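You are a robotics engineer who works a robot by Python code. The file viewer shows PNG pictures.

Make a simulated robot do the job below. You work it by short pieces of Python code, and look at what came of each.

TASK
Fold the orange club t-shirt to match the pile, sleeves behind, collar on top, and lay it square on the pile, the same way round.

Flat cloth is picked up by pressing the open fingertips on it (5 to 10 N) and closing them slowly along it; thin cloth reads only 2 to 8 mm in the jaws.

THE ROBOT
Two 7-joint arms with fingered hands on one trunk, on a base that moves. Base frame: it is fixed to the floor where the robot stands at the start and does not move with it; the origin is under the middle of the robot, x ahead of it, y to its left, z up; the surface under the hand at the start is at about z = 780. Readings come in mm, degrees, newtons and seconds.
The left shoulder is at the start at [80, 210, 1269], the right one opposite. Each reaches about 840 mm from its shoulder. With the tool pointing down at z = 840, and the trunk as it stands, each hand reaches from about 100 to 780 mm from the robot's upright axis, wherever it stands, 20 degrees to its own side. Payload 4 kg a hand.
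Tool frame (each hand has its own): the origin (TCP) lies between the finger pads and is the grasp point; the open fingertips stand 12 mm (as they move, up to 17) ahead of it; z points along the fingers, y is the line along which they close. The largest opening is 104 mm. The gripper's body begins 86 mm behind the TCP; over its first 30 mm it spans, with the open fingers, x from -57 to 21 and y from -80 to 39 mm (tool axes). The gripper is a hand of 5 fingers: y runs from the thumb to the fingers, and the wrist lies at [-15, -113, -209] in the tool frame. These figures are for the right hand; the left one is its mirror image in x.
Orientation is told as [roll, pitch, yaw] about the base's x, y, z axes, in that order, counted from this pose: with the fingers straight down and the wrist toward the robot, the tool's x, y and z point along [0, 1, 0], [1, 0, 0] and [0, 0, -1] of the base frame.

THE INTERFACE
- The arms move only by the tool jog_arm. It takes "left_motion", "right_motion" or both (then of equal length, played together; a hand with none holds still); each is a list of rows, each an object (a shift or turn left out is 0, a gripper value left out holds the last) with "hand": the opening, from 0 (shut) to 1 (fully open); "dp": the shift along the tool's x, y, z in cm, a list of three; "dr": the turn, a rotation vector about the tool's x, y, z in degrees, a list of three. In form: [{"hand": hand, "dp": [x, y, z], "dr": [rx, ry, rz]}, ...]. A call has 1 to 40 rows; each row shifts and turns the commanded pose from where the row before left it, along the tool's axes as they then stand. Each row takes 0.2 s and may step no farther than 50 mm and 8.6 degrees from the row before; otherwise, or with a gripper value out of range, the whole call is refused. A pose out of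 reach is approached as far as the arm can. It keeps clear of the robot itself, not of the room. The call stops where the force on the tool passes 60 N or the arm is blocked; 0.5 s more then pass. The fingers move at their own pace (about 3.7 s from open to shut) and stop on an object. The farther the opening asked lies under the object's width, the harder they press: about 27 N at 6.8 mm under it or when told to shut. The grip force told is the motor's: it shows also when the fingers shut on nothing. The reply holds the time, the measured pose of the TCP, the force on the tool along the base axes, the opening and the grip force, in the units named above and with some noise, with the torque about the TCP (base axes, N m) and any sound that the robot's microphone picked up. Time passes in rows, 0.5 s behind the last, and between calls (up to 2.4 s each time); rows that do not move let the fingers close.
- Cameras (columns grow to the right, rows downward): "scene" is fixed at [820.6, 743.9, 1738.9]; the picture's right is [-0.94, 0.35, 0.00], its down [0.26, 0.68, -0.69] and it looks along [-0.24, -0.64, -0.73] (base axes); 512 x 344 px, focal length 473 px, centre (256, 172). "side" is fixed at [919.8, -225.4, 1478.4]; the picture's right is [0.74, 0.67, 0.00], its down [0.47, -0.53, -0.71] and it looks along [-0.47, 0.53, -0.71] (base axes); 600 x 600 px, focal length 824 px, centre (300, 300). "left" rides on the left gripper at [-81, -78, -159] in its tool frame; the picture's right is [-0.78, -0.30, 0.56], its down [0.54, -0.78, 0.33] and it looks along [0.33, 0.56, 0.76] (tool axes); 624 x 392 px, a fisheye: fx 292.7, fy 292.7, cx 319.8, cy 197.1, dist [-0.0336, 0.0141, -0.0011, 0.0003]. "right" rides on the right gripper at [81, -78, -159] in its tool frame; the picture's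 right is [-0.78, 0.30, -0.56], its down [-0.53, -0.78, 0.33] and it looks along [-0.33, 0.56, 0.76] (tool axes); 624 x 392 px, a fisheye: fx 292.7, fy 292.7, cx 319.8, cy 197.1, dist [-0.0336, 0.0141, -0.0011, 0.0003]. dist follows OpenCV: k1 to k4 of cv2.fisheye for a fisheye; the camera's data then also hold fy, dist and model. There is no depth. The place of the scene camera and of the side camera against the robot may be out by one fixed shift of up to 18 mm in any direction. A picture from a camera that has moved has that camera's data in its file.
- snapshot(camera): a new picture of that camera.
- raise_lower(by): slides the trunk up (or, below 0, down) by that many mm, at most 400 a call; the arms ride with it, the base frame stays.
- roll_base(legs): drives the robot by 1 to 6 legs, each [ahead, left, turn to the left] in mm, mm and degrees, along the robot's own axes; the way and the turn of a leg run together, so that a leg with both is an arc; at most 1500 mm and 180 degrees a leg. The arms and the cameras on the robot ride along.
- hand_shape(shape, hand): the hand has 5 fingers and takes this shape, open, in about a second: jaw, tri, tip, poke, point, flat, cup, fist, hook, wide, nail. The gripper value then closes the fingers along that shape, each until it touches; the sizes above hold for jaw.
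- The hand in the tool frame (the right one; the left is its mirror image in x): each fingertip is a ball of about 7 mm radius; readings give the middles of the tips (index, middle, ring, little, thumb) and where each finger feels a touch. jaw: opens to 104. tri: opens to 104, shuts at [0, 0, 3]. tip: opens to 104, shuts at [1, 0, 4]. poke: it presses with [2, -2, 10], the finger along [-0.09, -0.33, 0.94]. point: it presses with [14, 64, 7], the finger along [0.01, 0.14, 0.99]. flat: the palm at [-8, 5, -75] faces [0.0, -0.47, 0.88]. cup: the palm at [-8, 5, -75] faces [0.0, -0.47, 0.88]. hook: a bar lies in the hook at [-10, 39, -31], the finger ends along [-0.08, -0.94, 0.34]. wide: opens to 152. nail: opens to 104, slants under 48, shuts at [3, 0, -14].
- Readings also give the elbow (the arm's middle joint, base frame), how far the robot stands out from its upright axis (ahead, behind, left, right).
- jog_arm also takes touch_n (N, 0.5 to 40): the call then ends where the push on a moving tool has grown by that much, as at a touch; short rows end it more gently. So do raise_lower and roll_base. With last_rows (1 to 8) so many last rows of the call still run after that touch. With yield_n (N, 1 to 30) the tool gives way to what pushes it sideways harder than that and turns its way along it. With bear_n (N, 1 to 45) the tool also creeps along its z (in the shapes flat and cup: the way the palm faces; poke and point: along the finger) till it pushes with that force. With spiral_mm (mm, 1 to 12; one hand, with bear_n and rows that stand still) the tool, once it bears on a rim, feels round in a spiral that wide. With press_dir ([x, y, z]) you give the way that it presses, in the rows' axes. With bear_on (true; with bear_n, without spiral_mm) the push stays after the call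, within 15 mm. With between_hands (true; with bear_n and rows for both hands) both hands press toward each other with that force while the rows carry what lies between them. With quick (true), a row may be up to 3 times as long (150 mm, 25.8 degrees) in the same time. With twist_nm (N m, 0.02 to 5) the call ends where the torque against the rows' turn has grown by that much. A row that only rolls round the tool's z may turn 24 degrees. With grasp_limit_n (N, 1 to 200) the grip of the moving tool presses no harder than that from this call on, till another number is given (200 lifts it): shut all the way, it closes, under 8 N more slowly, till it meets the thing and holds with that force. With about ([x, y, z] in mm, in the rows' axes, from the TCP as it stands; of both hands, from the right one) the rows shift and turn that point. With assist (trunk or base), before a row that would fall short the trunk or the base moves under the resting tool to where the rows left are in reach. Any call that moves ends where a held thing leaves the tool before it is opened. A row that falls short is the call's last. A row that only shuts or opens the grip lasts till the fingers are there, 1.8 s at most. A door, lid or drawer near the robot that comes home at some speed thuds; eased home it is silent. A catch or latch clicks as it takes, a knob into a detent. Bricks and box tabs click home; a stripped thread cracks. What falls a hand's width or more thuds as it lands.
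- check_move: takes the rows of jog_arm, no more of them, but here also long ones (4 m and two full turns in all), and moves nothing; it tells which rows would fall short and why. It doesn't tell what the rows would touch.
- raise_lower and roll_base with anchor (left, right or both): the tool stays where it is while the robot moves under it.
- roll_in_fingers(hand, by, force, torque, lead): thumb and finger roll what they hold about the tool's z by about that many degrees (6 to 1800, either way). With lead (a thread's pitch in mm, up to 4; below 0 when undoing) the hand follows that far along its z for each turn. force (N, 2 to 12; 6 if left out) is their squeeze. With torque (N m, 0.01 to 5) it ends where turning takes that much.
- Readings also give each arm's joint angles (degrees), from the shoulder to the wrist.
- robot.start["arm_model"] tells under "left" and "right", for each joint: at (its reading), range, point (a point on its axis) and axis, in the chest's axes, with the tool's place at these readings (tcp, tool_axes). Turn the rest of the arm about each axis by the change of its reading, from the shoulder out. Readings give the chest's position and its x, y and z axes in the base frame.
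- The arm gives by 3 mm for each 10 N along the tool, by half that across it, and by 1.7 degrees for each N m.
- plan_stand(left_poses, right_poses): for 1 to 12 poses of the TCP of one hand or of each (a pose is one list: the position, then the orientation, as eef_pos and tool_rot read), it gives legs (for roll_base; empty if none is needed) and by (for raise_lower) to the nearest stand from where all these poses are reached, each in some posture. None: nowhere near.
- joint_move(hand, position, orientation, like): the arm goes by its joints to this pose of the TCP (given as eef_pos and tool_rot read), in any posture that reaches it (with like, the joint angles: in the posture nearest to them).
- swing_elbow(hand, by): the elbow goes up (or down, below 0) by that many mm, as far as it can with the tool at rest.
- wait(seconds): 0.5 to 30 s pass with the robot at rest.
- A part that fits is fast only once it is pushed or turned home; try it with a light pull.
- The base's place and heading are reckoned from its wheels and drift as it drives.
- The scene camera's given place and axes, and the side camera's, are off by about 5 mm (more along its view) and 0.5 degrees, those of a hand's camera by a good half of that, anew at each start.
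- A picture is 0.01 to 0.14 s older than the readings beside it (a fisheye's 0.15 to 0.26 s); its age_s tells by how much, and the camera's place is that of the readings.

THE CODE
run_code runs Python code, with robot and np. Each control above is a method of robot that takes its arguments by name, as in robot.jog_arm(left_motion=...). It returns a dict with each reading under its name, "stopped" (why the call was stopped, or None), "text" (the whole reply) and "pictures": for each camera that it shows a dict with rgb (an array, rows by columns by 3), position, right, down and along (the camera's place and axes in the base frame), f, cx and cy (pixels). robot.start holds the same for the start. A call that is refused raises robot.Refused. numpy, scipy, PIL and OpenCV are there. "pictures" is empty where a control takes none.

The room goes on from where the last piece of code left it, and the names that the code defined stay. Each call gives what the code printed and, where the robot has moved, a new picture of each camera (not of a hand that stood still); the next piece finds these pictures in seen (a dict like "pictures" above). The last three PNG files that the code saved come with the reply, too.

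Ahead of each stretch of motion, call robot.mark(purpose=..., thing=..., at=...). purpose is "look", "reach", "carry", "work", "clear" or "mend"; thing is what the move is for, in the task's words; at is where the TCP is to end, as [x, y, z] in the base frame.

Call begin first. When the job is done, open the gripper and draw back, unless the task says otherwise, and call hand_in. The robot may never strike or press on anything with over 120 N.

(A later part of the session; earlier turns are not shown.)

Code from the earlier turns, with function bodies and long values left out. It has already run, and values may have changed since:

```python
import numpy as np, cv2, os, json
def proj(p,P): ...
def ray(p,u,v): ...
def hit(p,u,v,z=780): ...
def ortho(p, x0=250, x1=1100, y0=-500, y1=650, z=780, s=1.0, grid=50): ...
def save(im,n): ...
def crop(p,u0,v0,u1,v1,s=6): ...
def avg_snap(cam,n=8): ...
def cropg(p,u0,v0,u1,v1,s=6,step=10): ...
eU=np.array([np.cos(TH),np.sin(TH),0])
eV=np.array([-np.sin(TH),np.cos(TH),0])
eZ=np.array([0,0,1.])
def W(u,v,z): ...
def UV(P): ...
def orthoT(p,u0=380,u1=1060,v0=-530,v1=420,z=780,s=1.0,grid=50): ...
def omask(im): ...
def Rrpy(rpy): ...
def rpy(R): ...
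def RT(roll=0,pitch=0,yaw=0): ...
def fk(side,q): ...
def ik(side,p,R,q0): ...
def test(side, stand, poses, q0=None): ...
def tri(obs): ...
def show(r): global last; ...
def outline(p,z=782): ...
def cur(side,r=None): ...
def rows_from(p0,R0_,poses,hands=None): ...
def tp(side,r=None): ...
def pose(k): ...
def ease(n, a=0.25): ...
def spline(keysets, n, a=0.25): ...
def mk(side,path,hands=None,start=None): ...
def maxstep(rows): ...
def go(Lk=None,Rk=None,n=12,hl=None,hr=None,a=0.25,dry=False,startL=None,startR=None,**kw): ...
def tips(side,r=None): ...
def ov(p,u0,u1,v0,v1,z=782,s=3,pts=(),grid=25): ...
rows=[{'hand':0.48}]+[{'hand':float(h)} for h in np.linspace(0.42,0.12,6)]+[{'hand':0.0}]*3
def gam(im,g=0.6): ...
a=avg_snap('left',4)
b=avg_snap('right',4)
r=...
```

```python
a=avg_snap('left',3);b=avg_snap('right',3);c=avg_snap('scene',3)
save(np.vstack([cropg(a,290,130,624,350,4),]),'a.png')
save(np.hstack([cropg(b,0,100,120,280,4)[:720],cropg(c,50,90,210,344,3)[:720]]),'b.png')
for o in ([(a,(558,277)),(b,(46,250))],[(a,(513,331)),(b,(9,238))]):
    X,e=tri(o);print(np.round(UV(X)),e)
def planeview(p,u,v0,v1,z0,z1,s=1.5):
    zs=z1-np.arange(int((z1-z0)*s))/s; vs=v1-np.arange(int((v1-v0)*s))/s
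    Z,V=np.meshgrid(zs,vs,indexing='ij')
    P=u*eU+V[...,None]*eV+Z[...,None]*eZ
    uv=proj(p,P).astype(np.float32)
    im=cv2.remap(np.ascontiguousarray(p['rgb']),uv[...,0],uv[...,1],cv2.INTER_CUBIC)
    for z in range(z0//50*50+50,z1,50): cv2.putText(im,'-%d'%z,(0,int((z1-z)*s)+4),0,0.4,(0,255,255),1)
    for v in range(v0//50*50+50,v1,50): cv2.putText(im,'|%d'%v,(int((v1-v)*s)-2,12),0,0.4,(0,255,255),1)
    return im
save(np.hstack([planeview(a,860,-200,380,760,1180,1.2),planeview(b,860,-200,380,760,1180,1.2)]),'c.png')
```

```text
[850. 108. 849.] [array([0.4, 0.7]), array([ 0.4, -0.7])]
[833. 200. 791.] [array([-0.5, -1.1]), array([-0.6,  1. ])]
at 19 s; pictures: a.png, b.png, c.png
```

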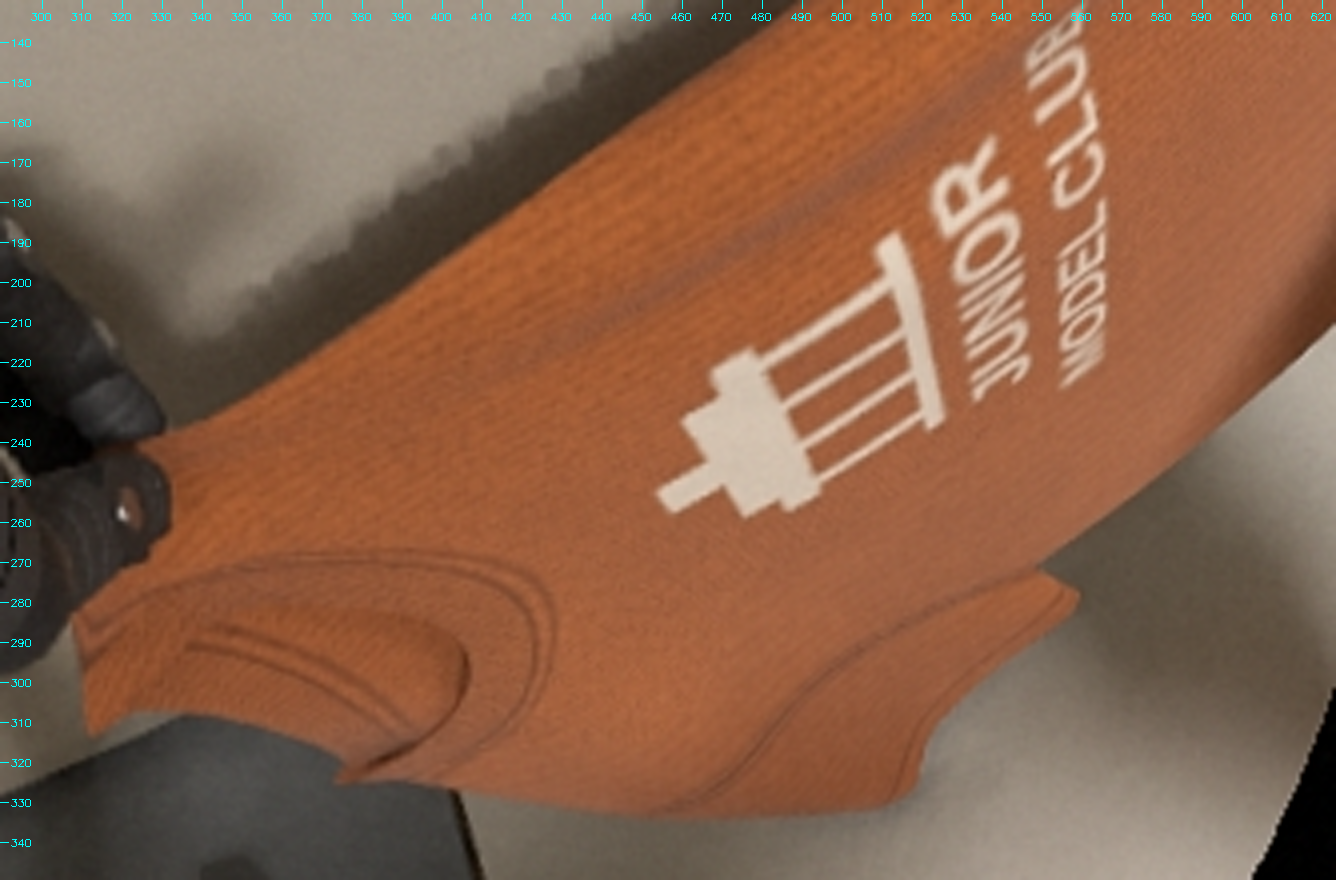

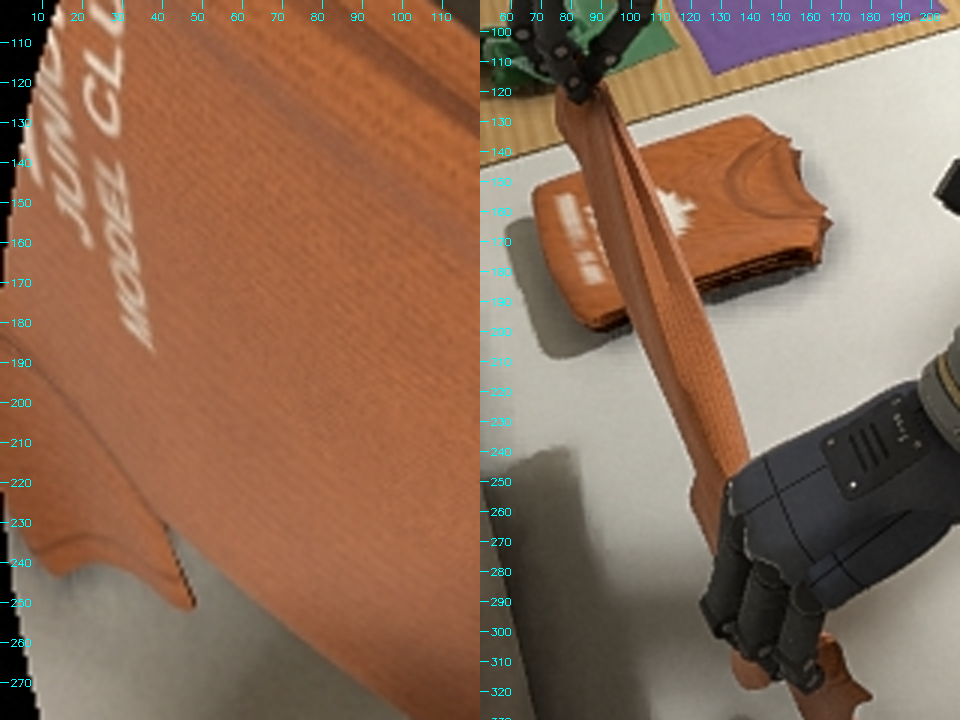

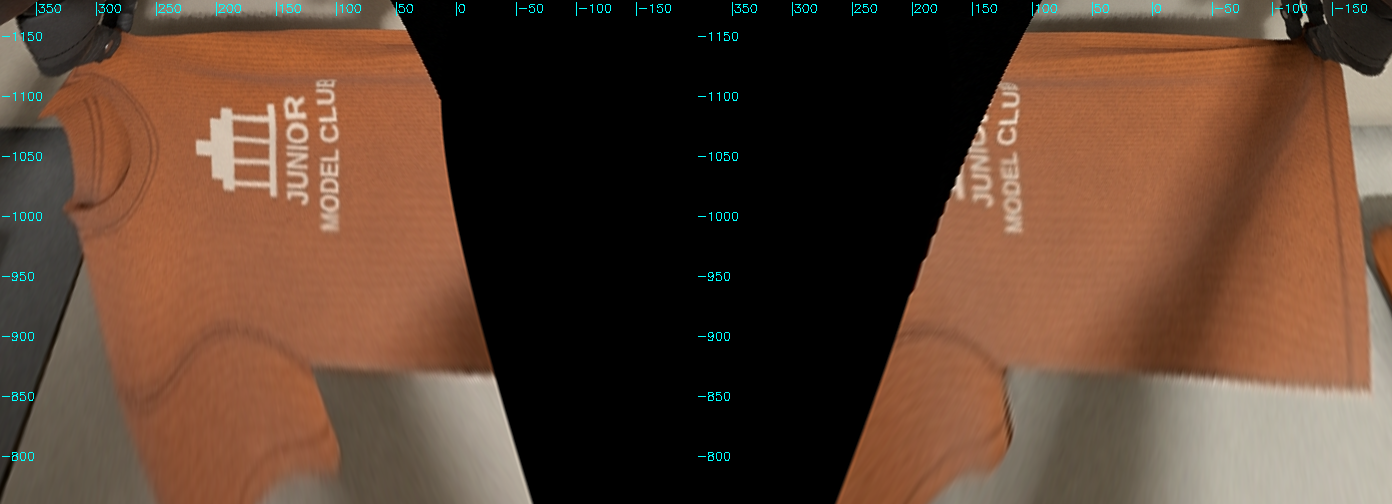

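```python
robot.mark(purpose='work',thing='orange club t-shirt',at=list(W(472,285,802)))
prof=[(884,1180,-21),(872,1176,-21),(780,1090,-20),(650,962,-18),(540,853,-16),(497,815,-15),(472,802,-15)]
r=go([(u,285,z,0,p,0) for u,z,p in prof],[(u,-139.5,z,0,p,0) for u,z,p in prof],n=34,a=0.2)
```

```text
left max step (np.float64(21.5), np.float64(1.0))
right max step (np.float64(21.5), np.float64(1.1))
every row is in reach
t 26.5 stopped None
left UVZ [471.1 284.4 802.6] rpy [ -0.3 -15.1   0.1] F [-0.5, -3.2, 0.4] w 3.5 g 26.7 q [106.3, 52.2, -145.7, 124.1, -21.8, -48.4, 69.3] elb [ 104.  517. 1017.]
right UVZ [ 472.1 -140.6  802.3] rpy [ -0.3 -15.1   0.2] F [0.8, -0.9, 0.4] w 0.9 g 26.4 q [-89.7, 51.9, 145.0, 123.7, 25.4, -60.7, -81.4] elb [ 172.  110. 1016.]
base [95.8, 79.4, 5.8] chest [ 104.   75. 1188.]
at 27 s; pictures: scene, right, left, side
```

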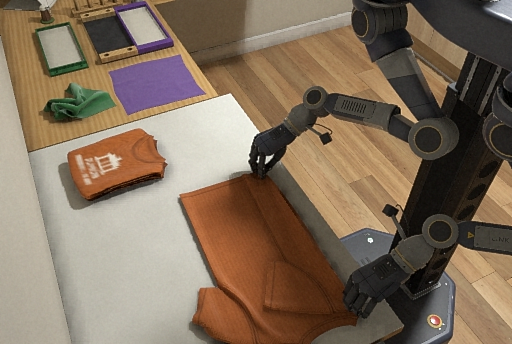

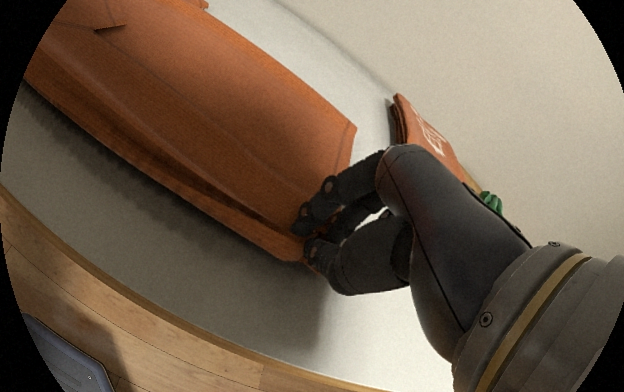

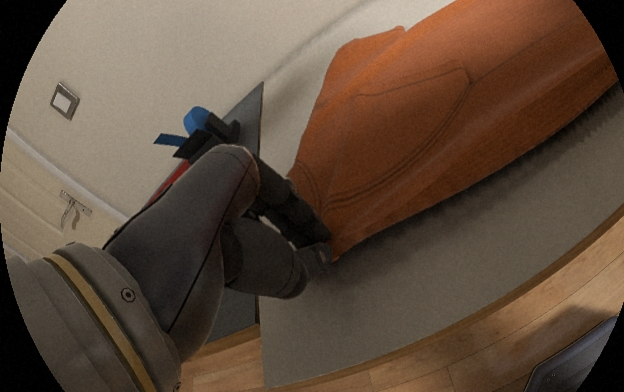

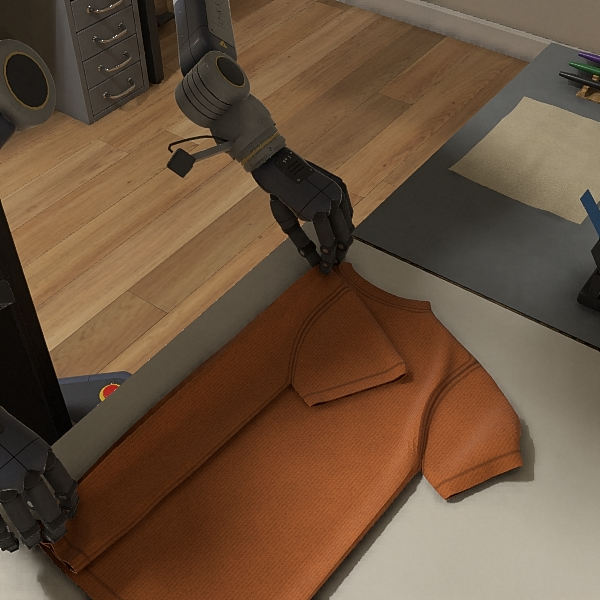

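```python
robot.mark(purpose='clear',thing='orange club t-shirt',at=list(W(490,285,870)))
def rel(side,keys,hands):
    k0=tp(side);return mk(side,[k0+np.array(k,float) for k in keys],hands)
keys=[(-1,0,-1,0,0,0),(-2,0,-2,0,0,0),(-3,0,-2,0,0,0),(-4,0,-1,0,0,0),(-5,0,0,0,0,0),(-6,0,1,0,0,0),(-7,0,3,0,0,0),(-7,0,10,0,0,0),(-5,0,25,0,1,0),(2,0,45,0,2,0),(15,0,65,0,3,0)]
hands=[0.42]*len(keys)
r=robot.jog_arm(left_motion=rel('left',keys,hands),right_motion=rel('right',keys,hands));show(r)
def shifted(p,d):
    p=dict(p);p['position']=np.array(p['position'])+d;return p
dSide=W(2.5,-7,0);dScene=W(-8,-8,0)
def views(u0=400,u1=900,v0=-220,v1=380,z=786,s=1.5,n=3):
    a=shifted(avg_snap('side',n),dSide);b=shifted(avg_snap('scene',n),dScene)
    save(orthoT(a,u0,u1,v0,v1,z,s),'a.png');save(orthoT(b,u0,u1,v0,v1,z,s),'b.png');return a,b
a,b=views(s=2)
```

```text
t 29.4 stopped None
left UVZ [486.7 283.7 867.9] rpy [ -0.3 -11.9   0.1] F [-1.1, -1.0, 1.3] w 43.2 g 0.1 q [85.5, 65.9, -128.5, 132.8, -1.2, -61.6, 75.3] elb [ 190.  562. 1078.]
right UVZ [ 486.9 -141.   867.6] rpy [ -0.2 -11.9   0.2] F [-0.3, -0.4, 0.1] w 44.2 g 0.1 q [-80.9, 55.2, 126.9, 132.4, 4.4, -70.9, -70.9] elb [ 207.  115. 1028.]
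base [95.8, 79.4, 5.8] chest [ 104.   75. 1189.]
at 29 s; pictures: scene, right, left, side, a.png, b.png
```

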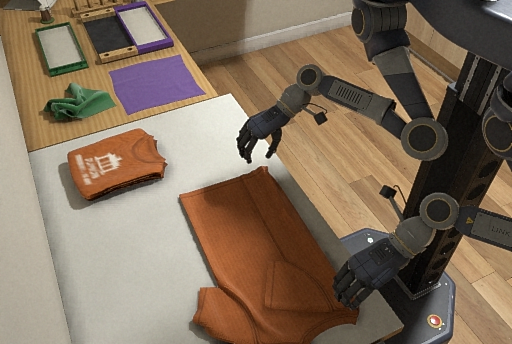

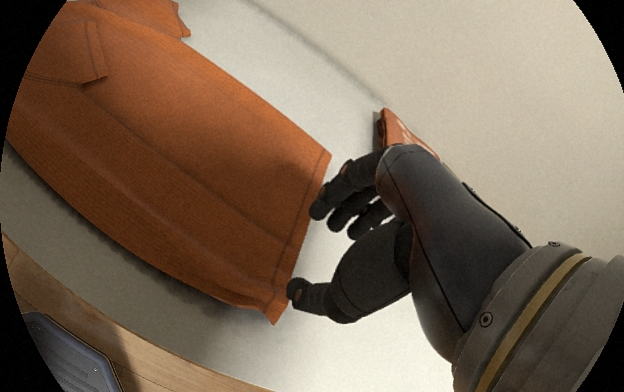

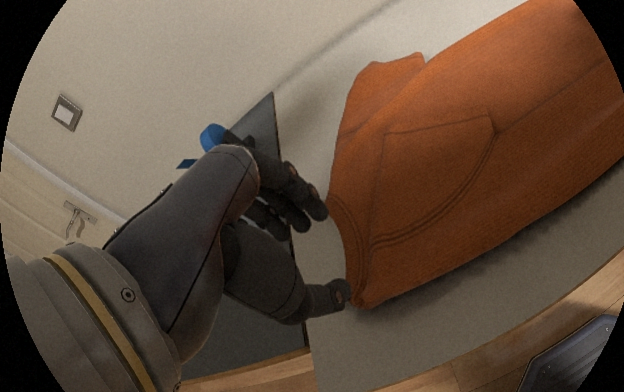

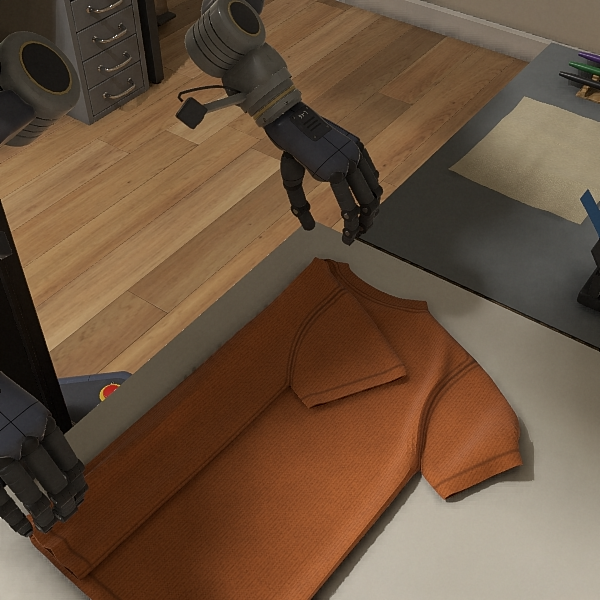

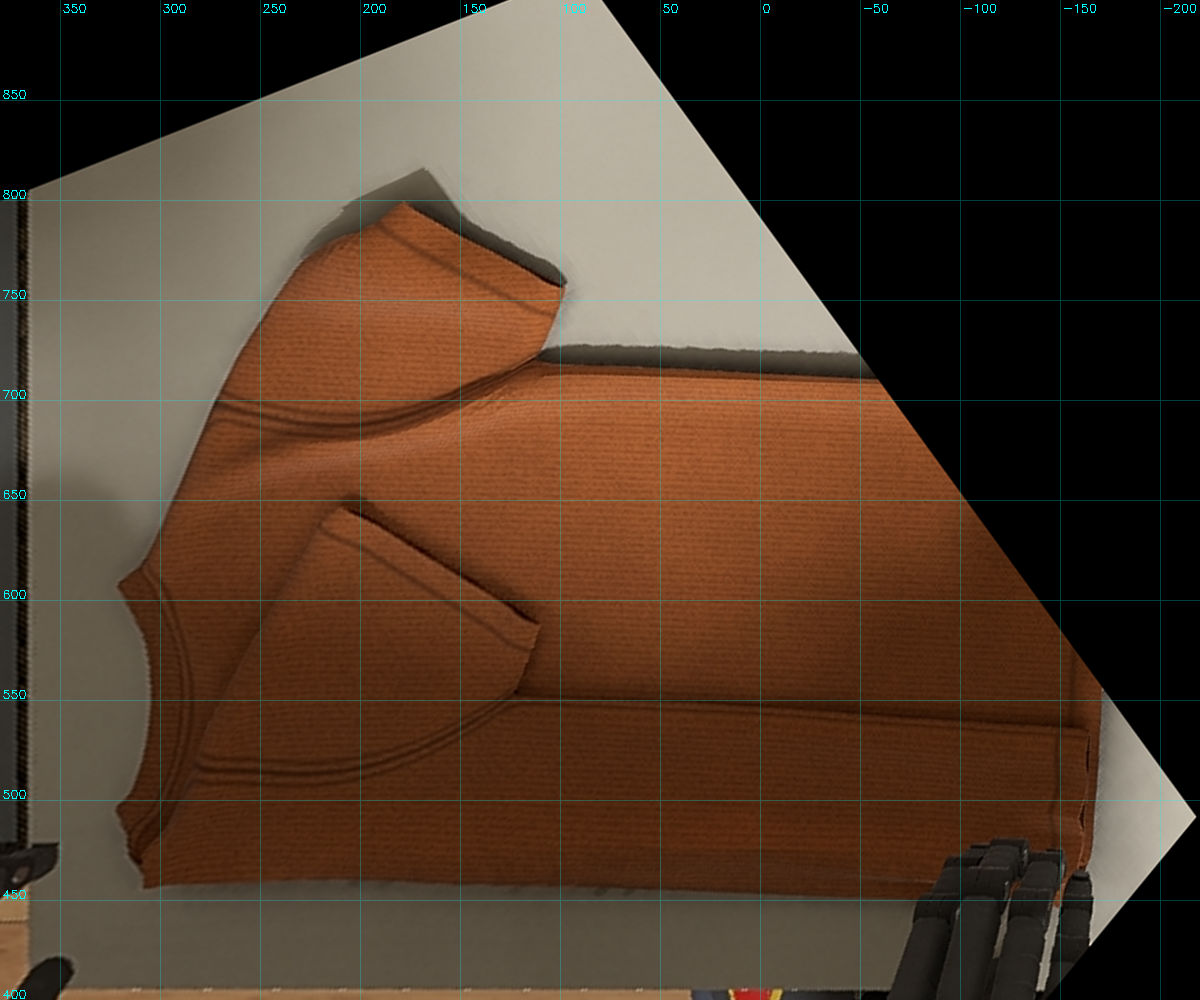

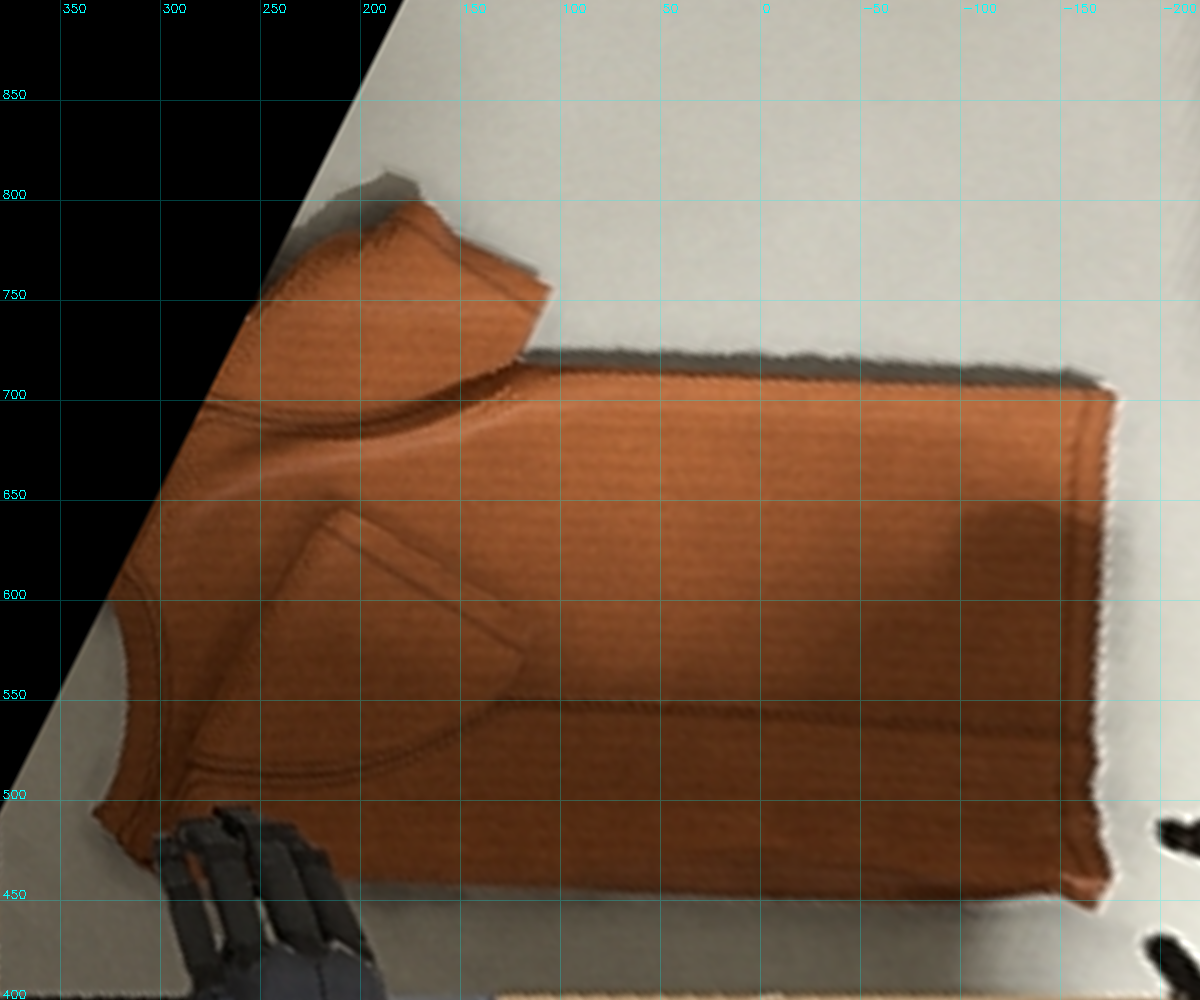

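```python
robot.mark(purpose='reach',thing='orange club t-shirt',at=list(W(778,195,800)))
r=go([(640,238,880,0,-5,0),(750,202,850,0,0,0),(778,195,815,0,0,0)],[(600,-147,875,0,-5,0),(675,-151,845,0,0,0),(696,-152,815,0,0,0)],n=12,hl=0.35,hr=0.27)
a=avg_snap('left',3);b=avg_snap('right',3)
save(np.hstack([ov(a,630,880,80,300,z=788,pts=tips('left')),ov(b,580,830,-230,-10,z=788,pts=tips('right'))]),'a.png')
```

```text
left max step (np.float64(34.8), np.float64(1.8))
right max step (np.float64(23.5), np.float64(1.8))
every row is in reach
t 32.3 stopped None
left UVZ [777.9 195.  814.8] rpy [ 0.2 -0.1  0. ] F [1.6, -3.3, 1.0] w 36.3 g 0.1 q [21.2, 69.0, -90.4, 56.4, 44.1, -50.8, 49.9] elb [ 438.  402. 1081.]
right UVZ [ 696.3 -152.6  814.9] rpy [ 0.2 -0.1  0. ] F [-0.5, -0.3, -0.1] w 27.4 g 0.1 q [-40.1, 59.9, 89.6, 80.9, -31.9, -59.7, -50.7] elb [ 368.   45. 1037.]
base [95.8, 79.4, 5.8] chest [ 106.   74. 1188.]
at 32 s; pictures: scene, right, left, side, a.png
```

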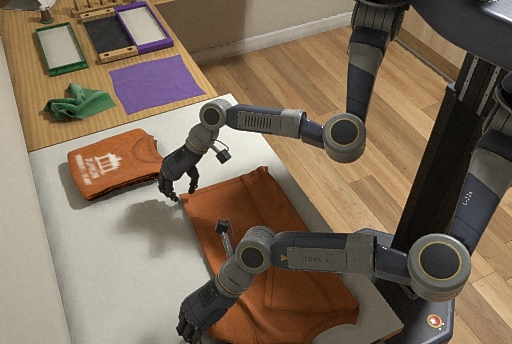

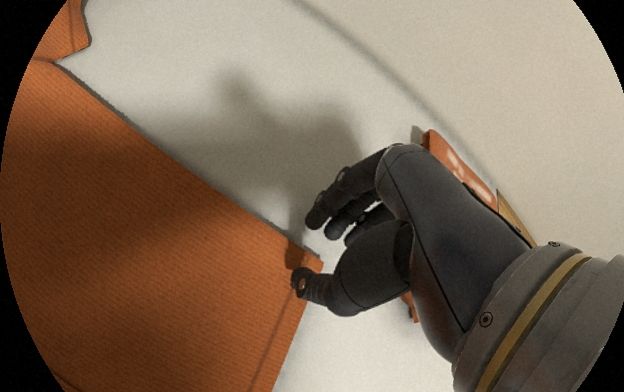

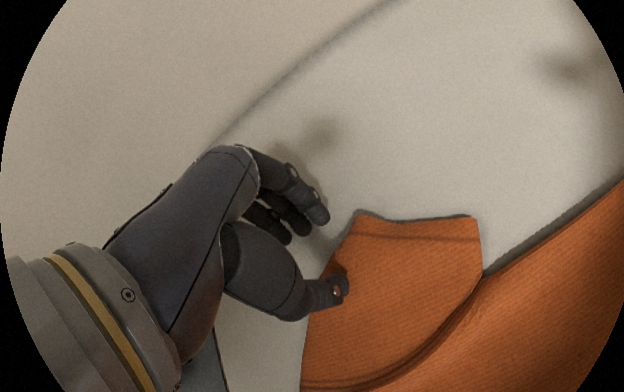

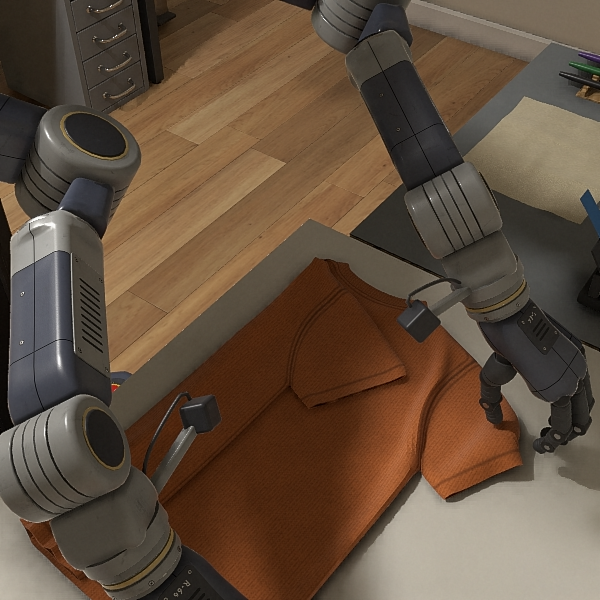

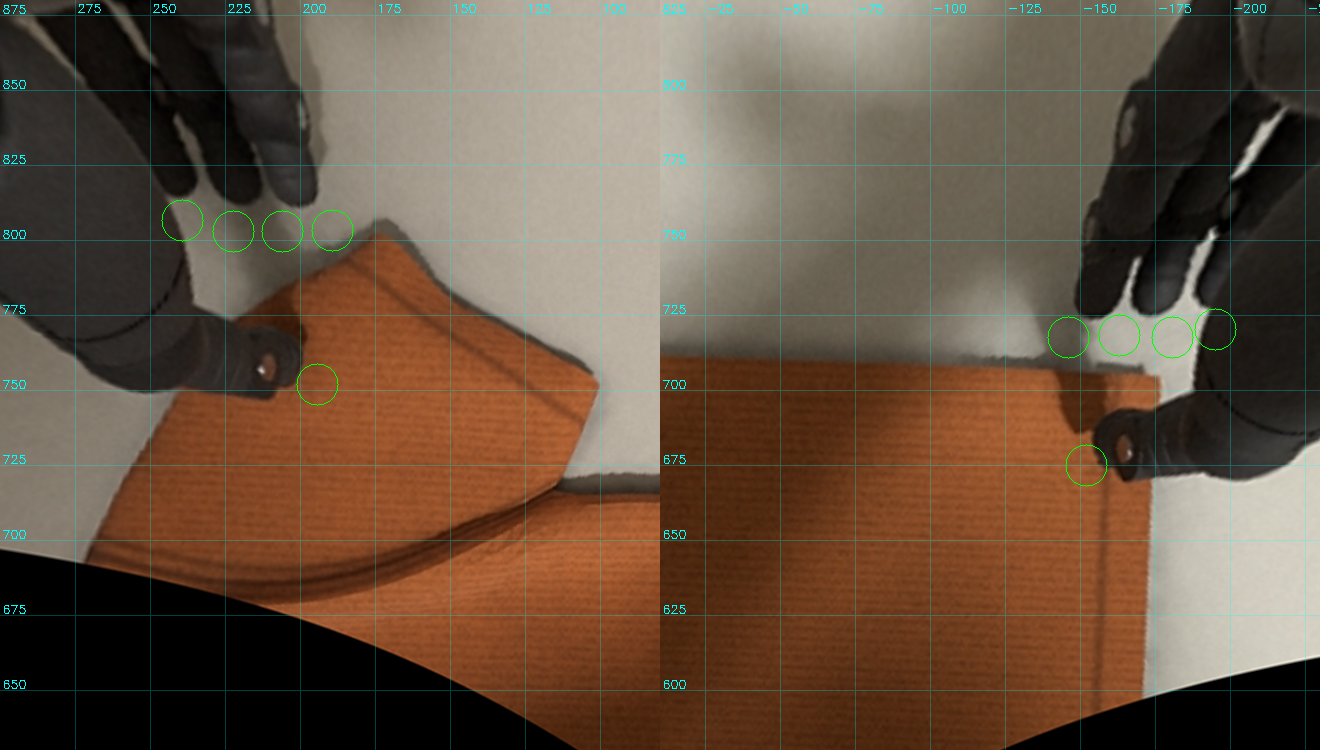

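```python
r=go([(775,192,796,0,0,0)],[(694,-152,796,0,0,0)],n=3,a=0)
def pinch_rows(h0,n,shift,pre=4,post=3):
    hs=np.linspace(h0,0,n+1)[1:]
    hs=[h if h>=0.1 else 0.0 for h in hs]
    return [{'hand':h0}]*pre+[{'hand':float(h),'dp':[0,shift/10/n,0]} for h in hs]+[{'hand':0.0}]*post
r=robot.jog_arm(left_motion=pinch_rows(0.35,6,-15),right_motion=pinch_rows(0.27,5,-11,pre=5),bear_n=7);show(r)
print(r['left_fingertips'],r['right_fingertips'])
a=avg_snap('left',3);b=avg_snap('right',3)
save(np.hstack([gam(crop(a,260,170,440,320,4)),gam(crop(b,210,170,390,320,4))]),'a.png')
```

```text
left max step (np.float64(6.4), np.float64(0.1))
right max step (np.float64(6.3), np.float64(0.1))
every row is in reach
t 33.4 stopped None
left UVZ [775.7 193.  796. ] rpy [-0.3  0.2  0. ] F [0.7, -1.2, 1.2] w 36.3 g 0.0 q [20.5, 67.0, -90.4, 54.5, 43.0, -48.8, 50.0] elb [ 435.  398. 1071.]
right UVZ [ 693.7 -151.4  796. ] rpy [ 0.2 -0.2  0. ] F [0.1, -0.2, -0.1] w 27.4 g 0.0 q [-40.5, 57.6, 90.6, 79.6, -29.7, -57.6, -50.9] elb [ 362.   42. 1028.]
base [95.8, 79.4, 5.8] chest [ 106.   74. 1188.]
t 36.5 stopped None
left UVZ [760.4 191.3 792.7] rpy [-0.4  0.1 -0.1] F [-1.1, 1.5, 8.9] w 0.0 g 27.1 q [22.6, 65.6, -91.0, 58.4, 40.3, -49.9, 52.4] elb [ 428.  406. 1065.]
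right UVZ [ 683.4 -152.7  790.5] rpy [ 0.3 -0.6 -0.2] F [-0.2, 0.2, 7.9] w 5.1 g 27.3 q [-41.8, 55.9, 91.5, 81.1, -27.4, -57.5, -51.6] elb [ 354.   44. 1021.]
base [95.8, 79.4, 5.8] chest [ 104.   74. 1188.]
[[-5.4, 7.3, 4.4], [12.3, 3.8, 4.1], [28.0, -0.6, 1.3], [43.1, 1.2, -12.2], [0.2, -7.4, 2.4]] [[11.8, 5.2, 2.1], [-11.3, 8.9, 3.2], [-28.5, 4.8, -0.5], [-41.9, 7.7, -11.3], [-0.2, 0.8, -2.8]]
at 37 s; pictures: scene, right, left, side, a.png
```

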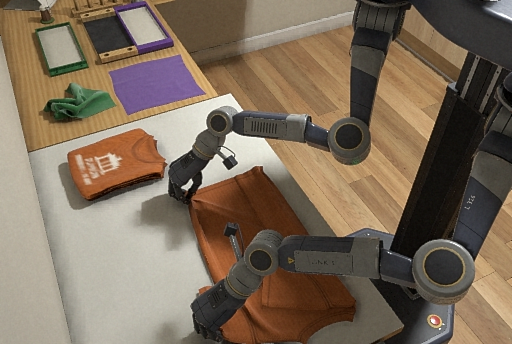

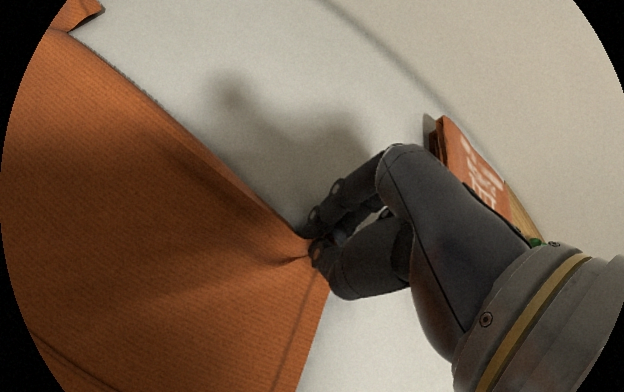

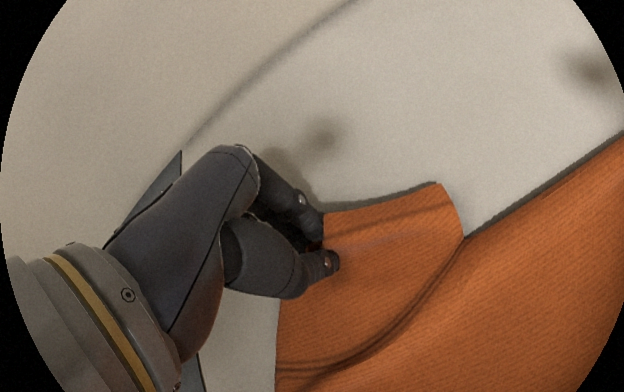

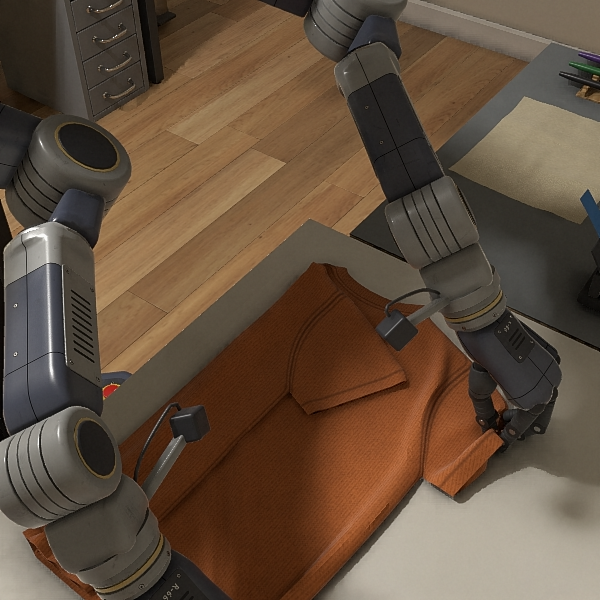

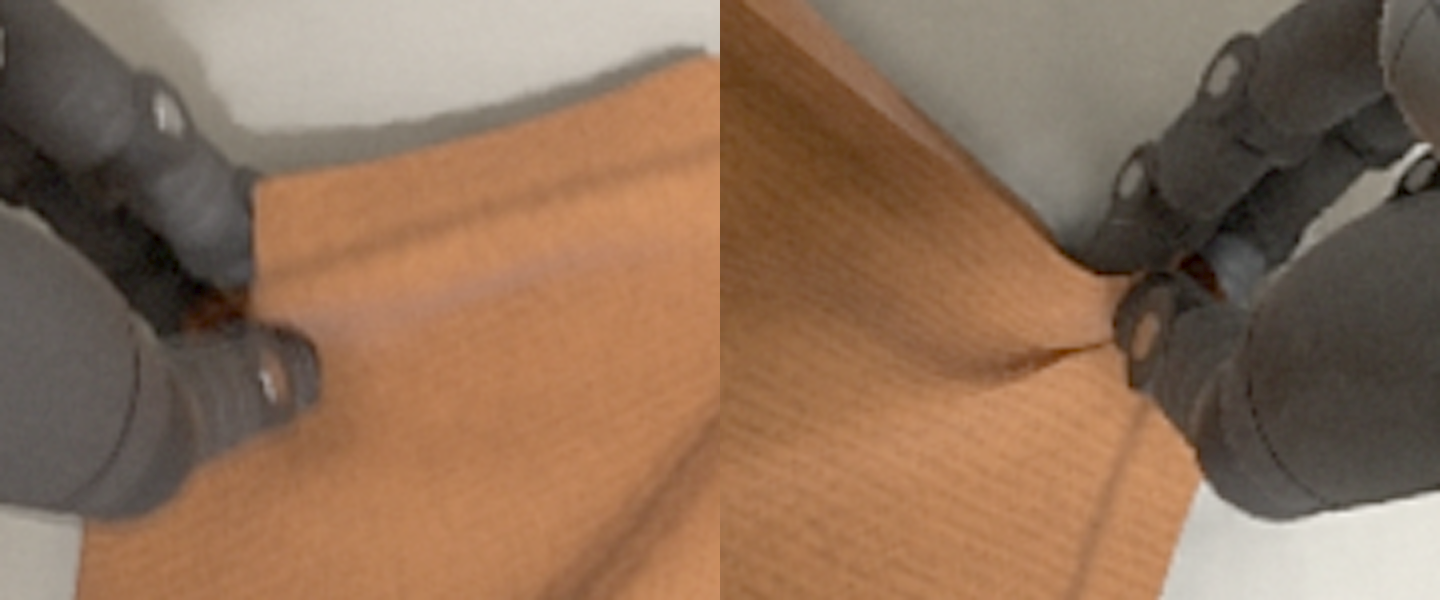

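```python
robot.mark(purpose='work',thing='orange club t-shirt',at=list(W(560,191,808)))
r=go([(754,191,822,0,-3,0),(722,191,858,0,-9,0),(670,191,874,0,-15,0)],[(681,-153,808,0,-3,0),(672,-153,822,0,-9,0),(655,-153,831,0,-15,0)],n=9)
a,b=views(s=2)
```

```text
left max step (np.float64(19.0), np.float64(2.3))
right max step (np.float64(9.0), np.float64(2.3))
every row is in reach
t 39.0 stopped None
left UVZ [669.2 191.3 869.8] rpy [  0.3 -15.1   0.3] F [2.8, -2.2, 0.0] w 0.0 g 27.2 q [41.3, 62.6, -98.8, 99.0, 11.7, -65.5, 74.1] elb [ 372.  474. 1052.]
right UVZ [ 654.8 -151.7  827.4] rpy [ -0.6 -14.1   0.3] F [0.6, -0.7, -1.4] w 0.5 g 27.1 q [-55.3, 49.4, 98.5, 98.5, -6.1, -57.0, -60.7] elb [297.  63. 995.]
base [95.8, 79.4, 5.8] chest [ 106.   74. 1188.]
at 39 s; pictures: scene, right, left, side, a.png, b.png
```

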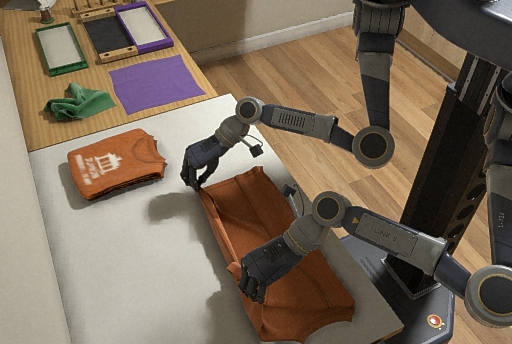

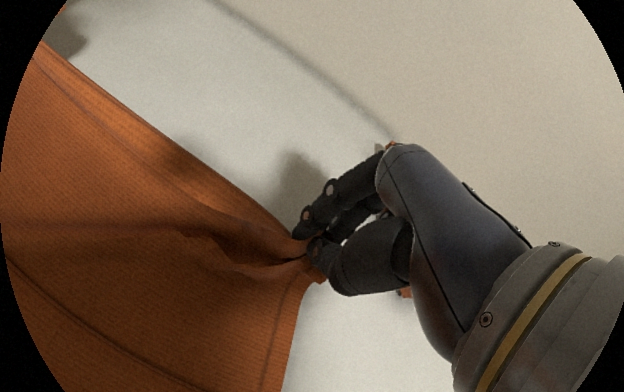

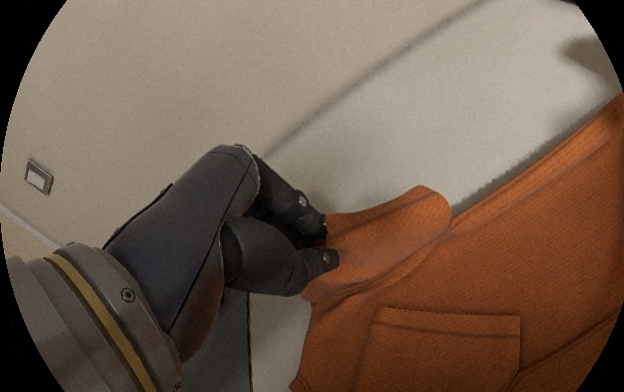

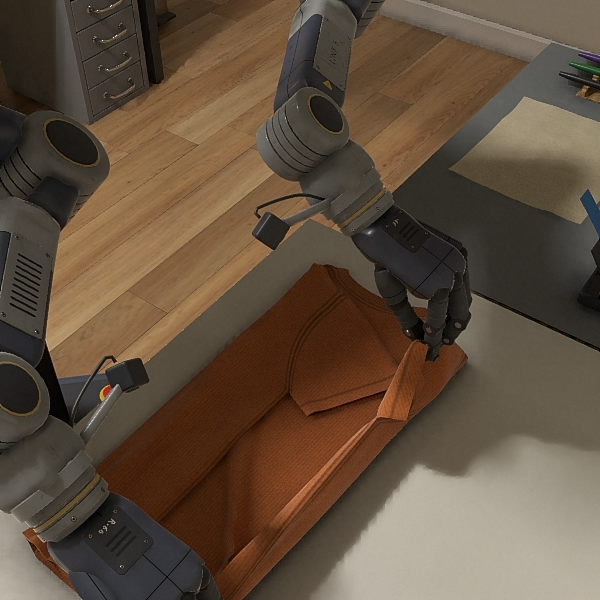

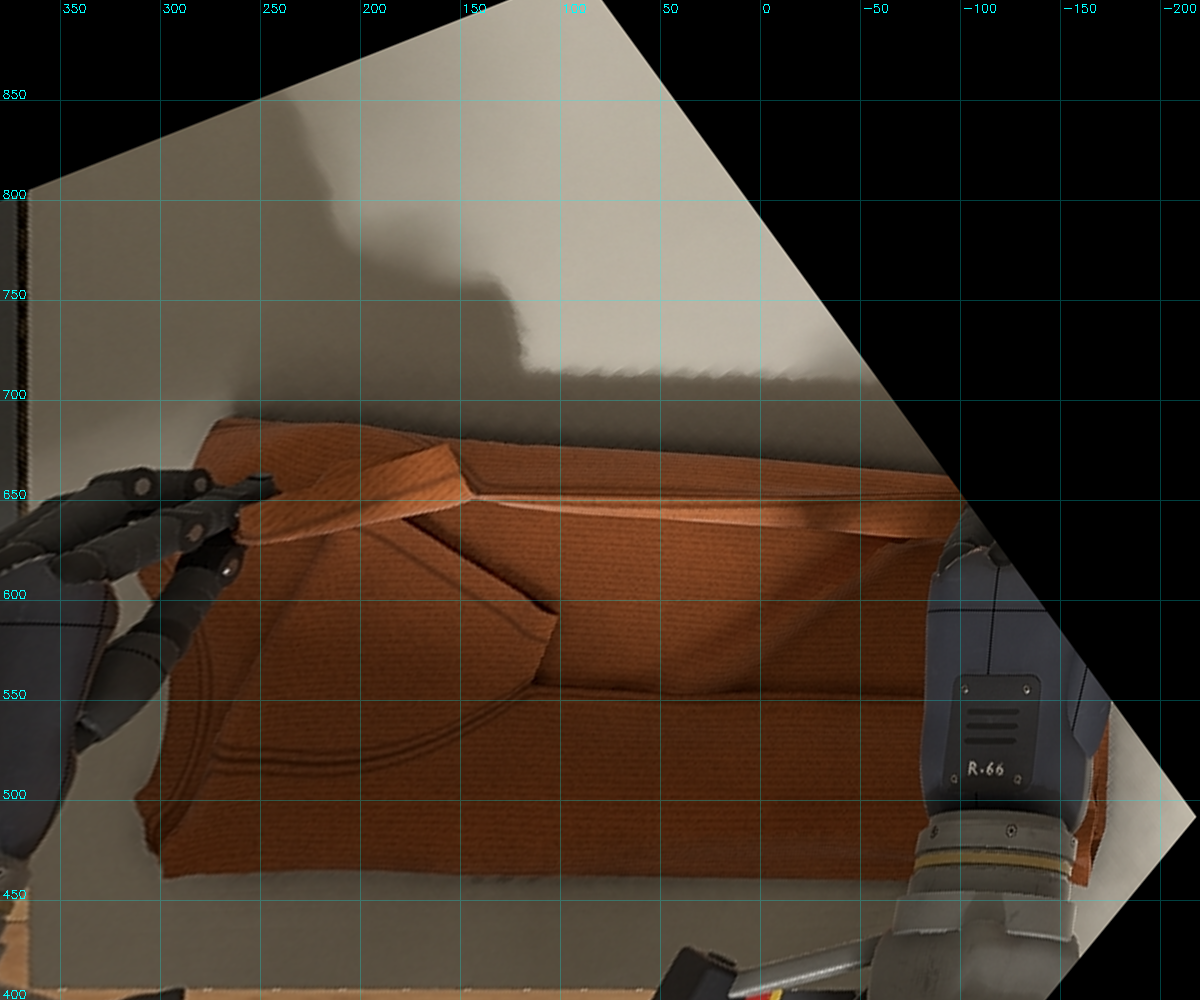

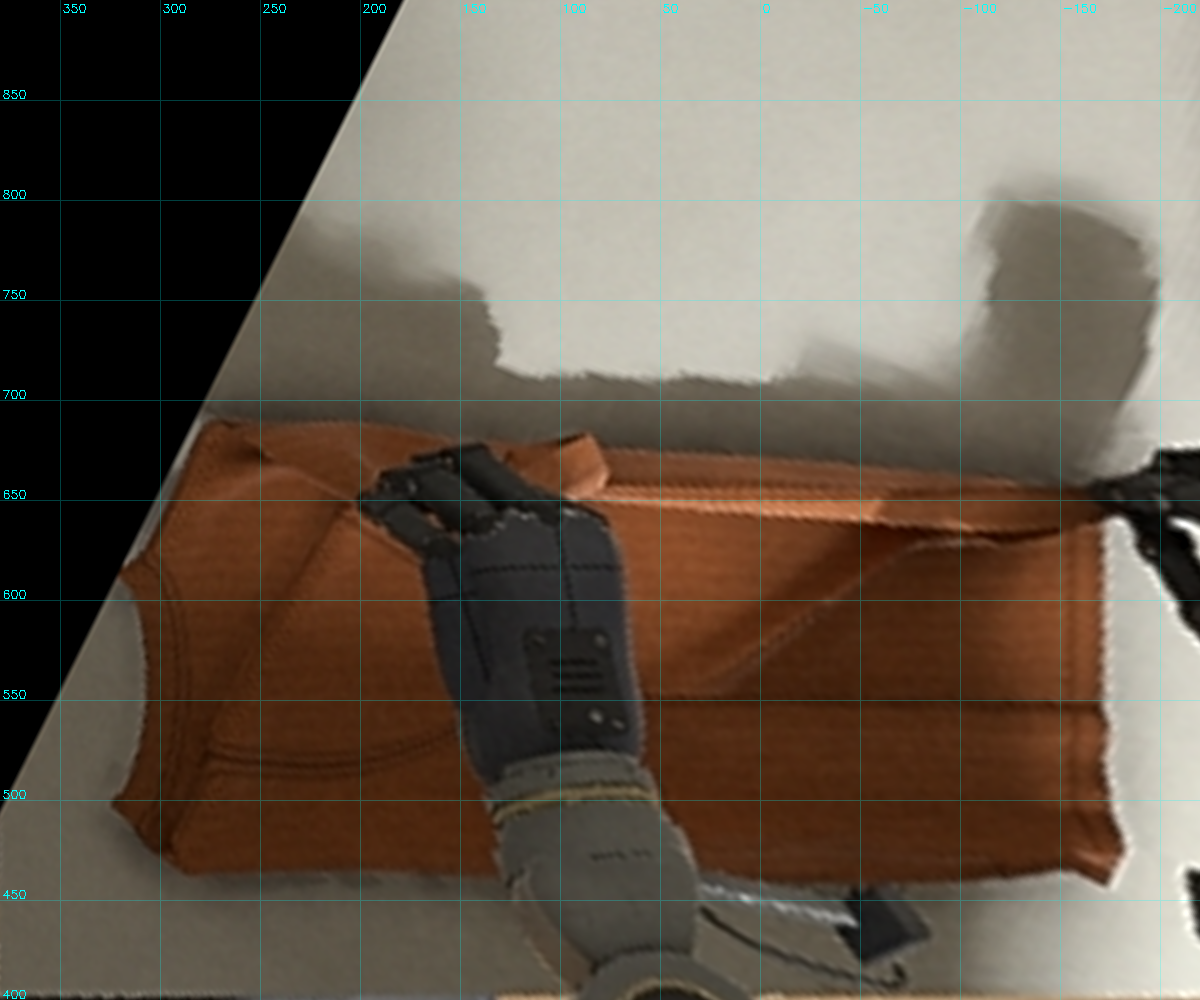

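```python
r=go([(620,191,858,0,-20,0),(580,191,832,0,-25,0),(558,191,816,0,-28,0)],[(641,-152,824,0,-20,0),(628,-152,816,0,-25,0),(619,-152,809,0,-28,0)],n=9)
a,b=views(s=2,z=790)
```

```text
left max step (np.float64(17.4), np.float64(1.8))
right max step (np.float64(6.2), np.float64(2.0))
every row is in reach
t 41.4 stopped None
left UVZ [558.3 191.8 815.3] rpy [  0.2 -27.7  -0.2] F [0.9, -1.9, 1.0] w 0.0 g 27.5 q [60.6, 48.3, -131.1, 110.8, -32.3, -69.6, 94.8] elb [285. 493. 999.]
right UVZ [ 619.4 -152.7  808.7] rpy [ -0.2 -28.4   0.2] F [0.8, -0.3, 0.0] w 0.2 g 27.1 q [-76.0, 36.5, 118.1, 102.2, 29.6, -46.2, -73.8] elb [210.  48. 953.]
base [95.8, 79.4, 5.8] chest [ 105.   74. 1189.]
at 42 s; pictures: scene, right, left, side, a.png, b.png
```

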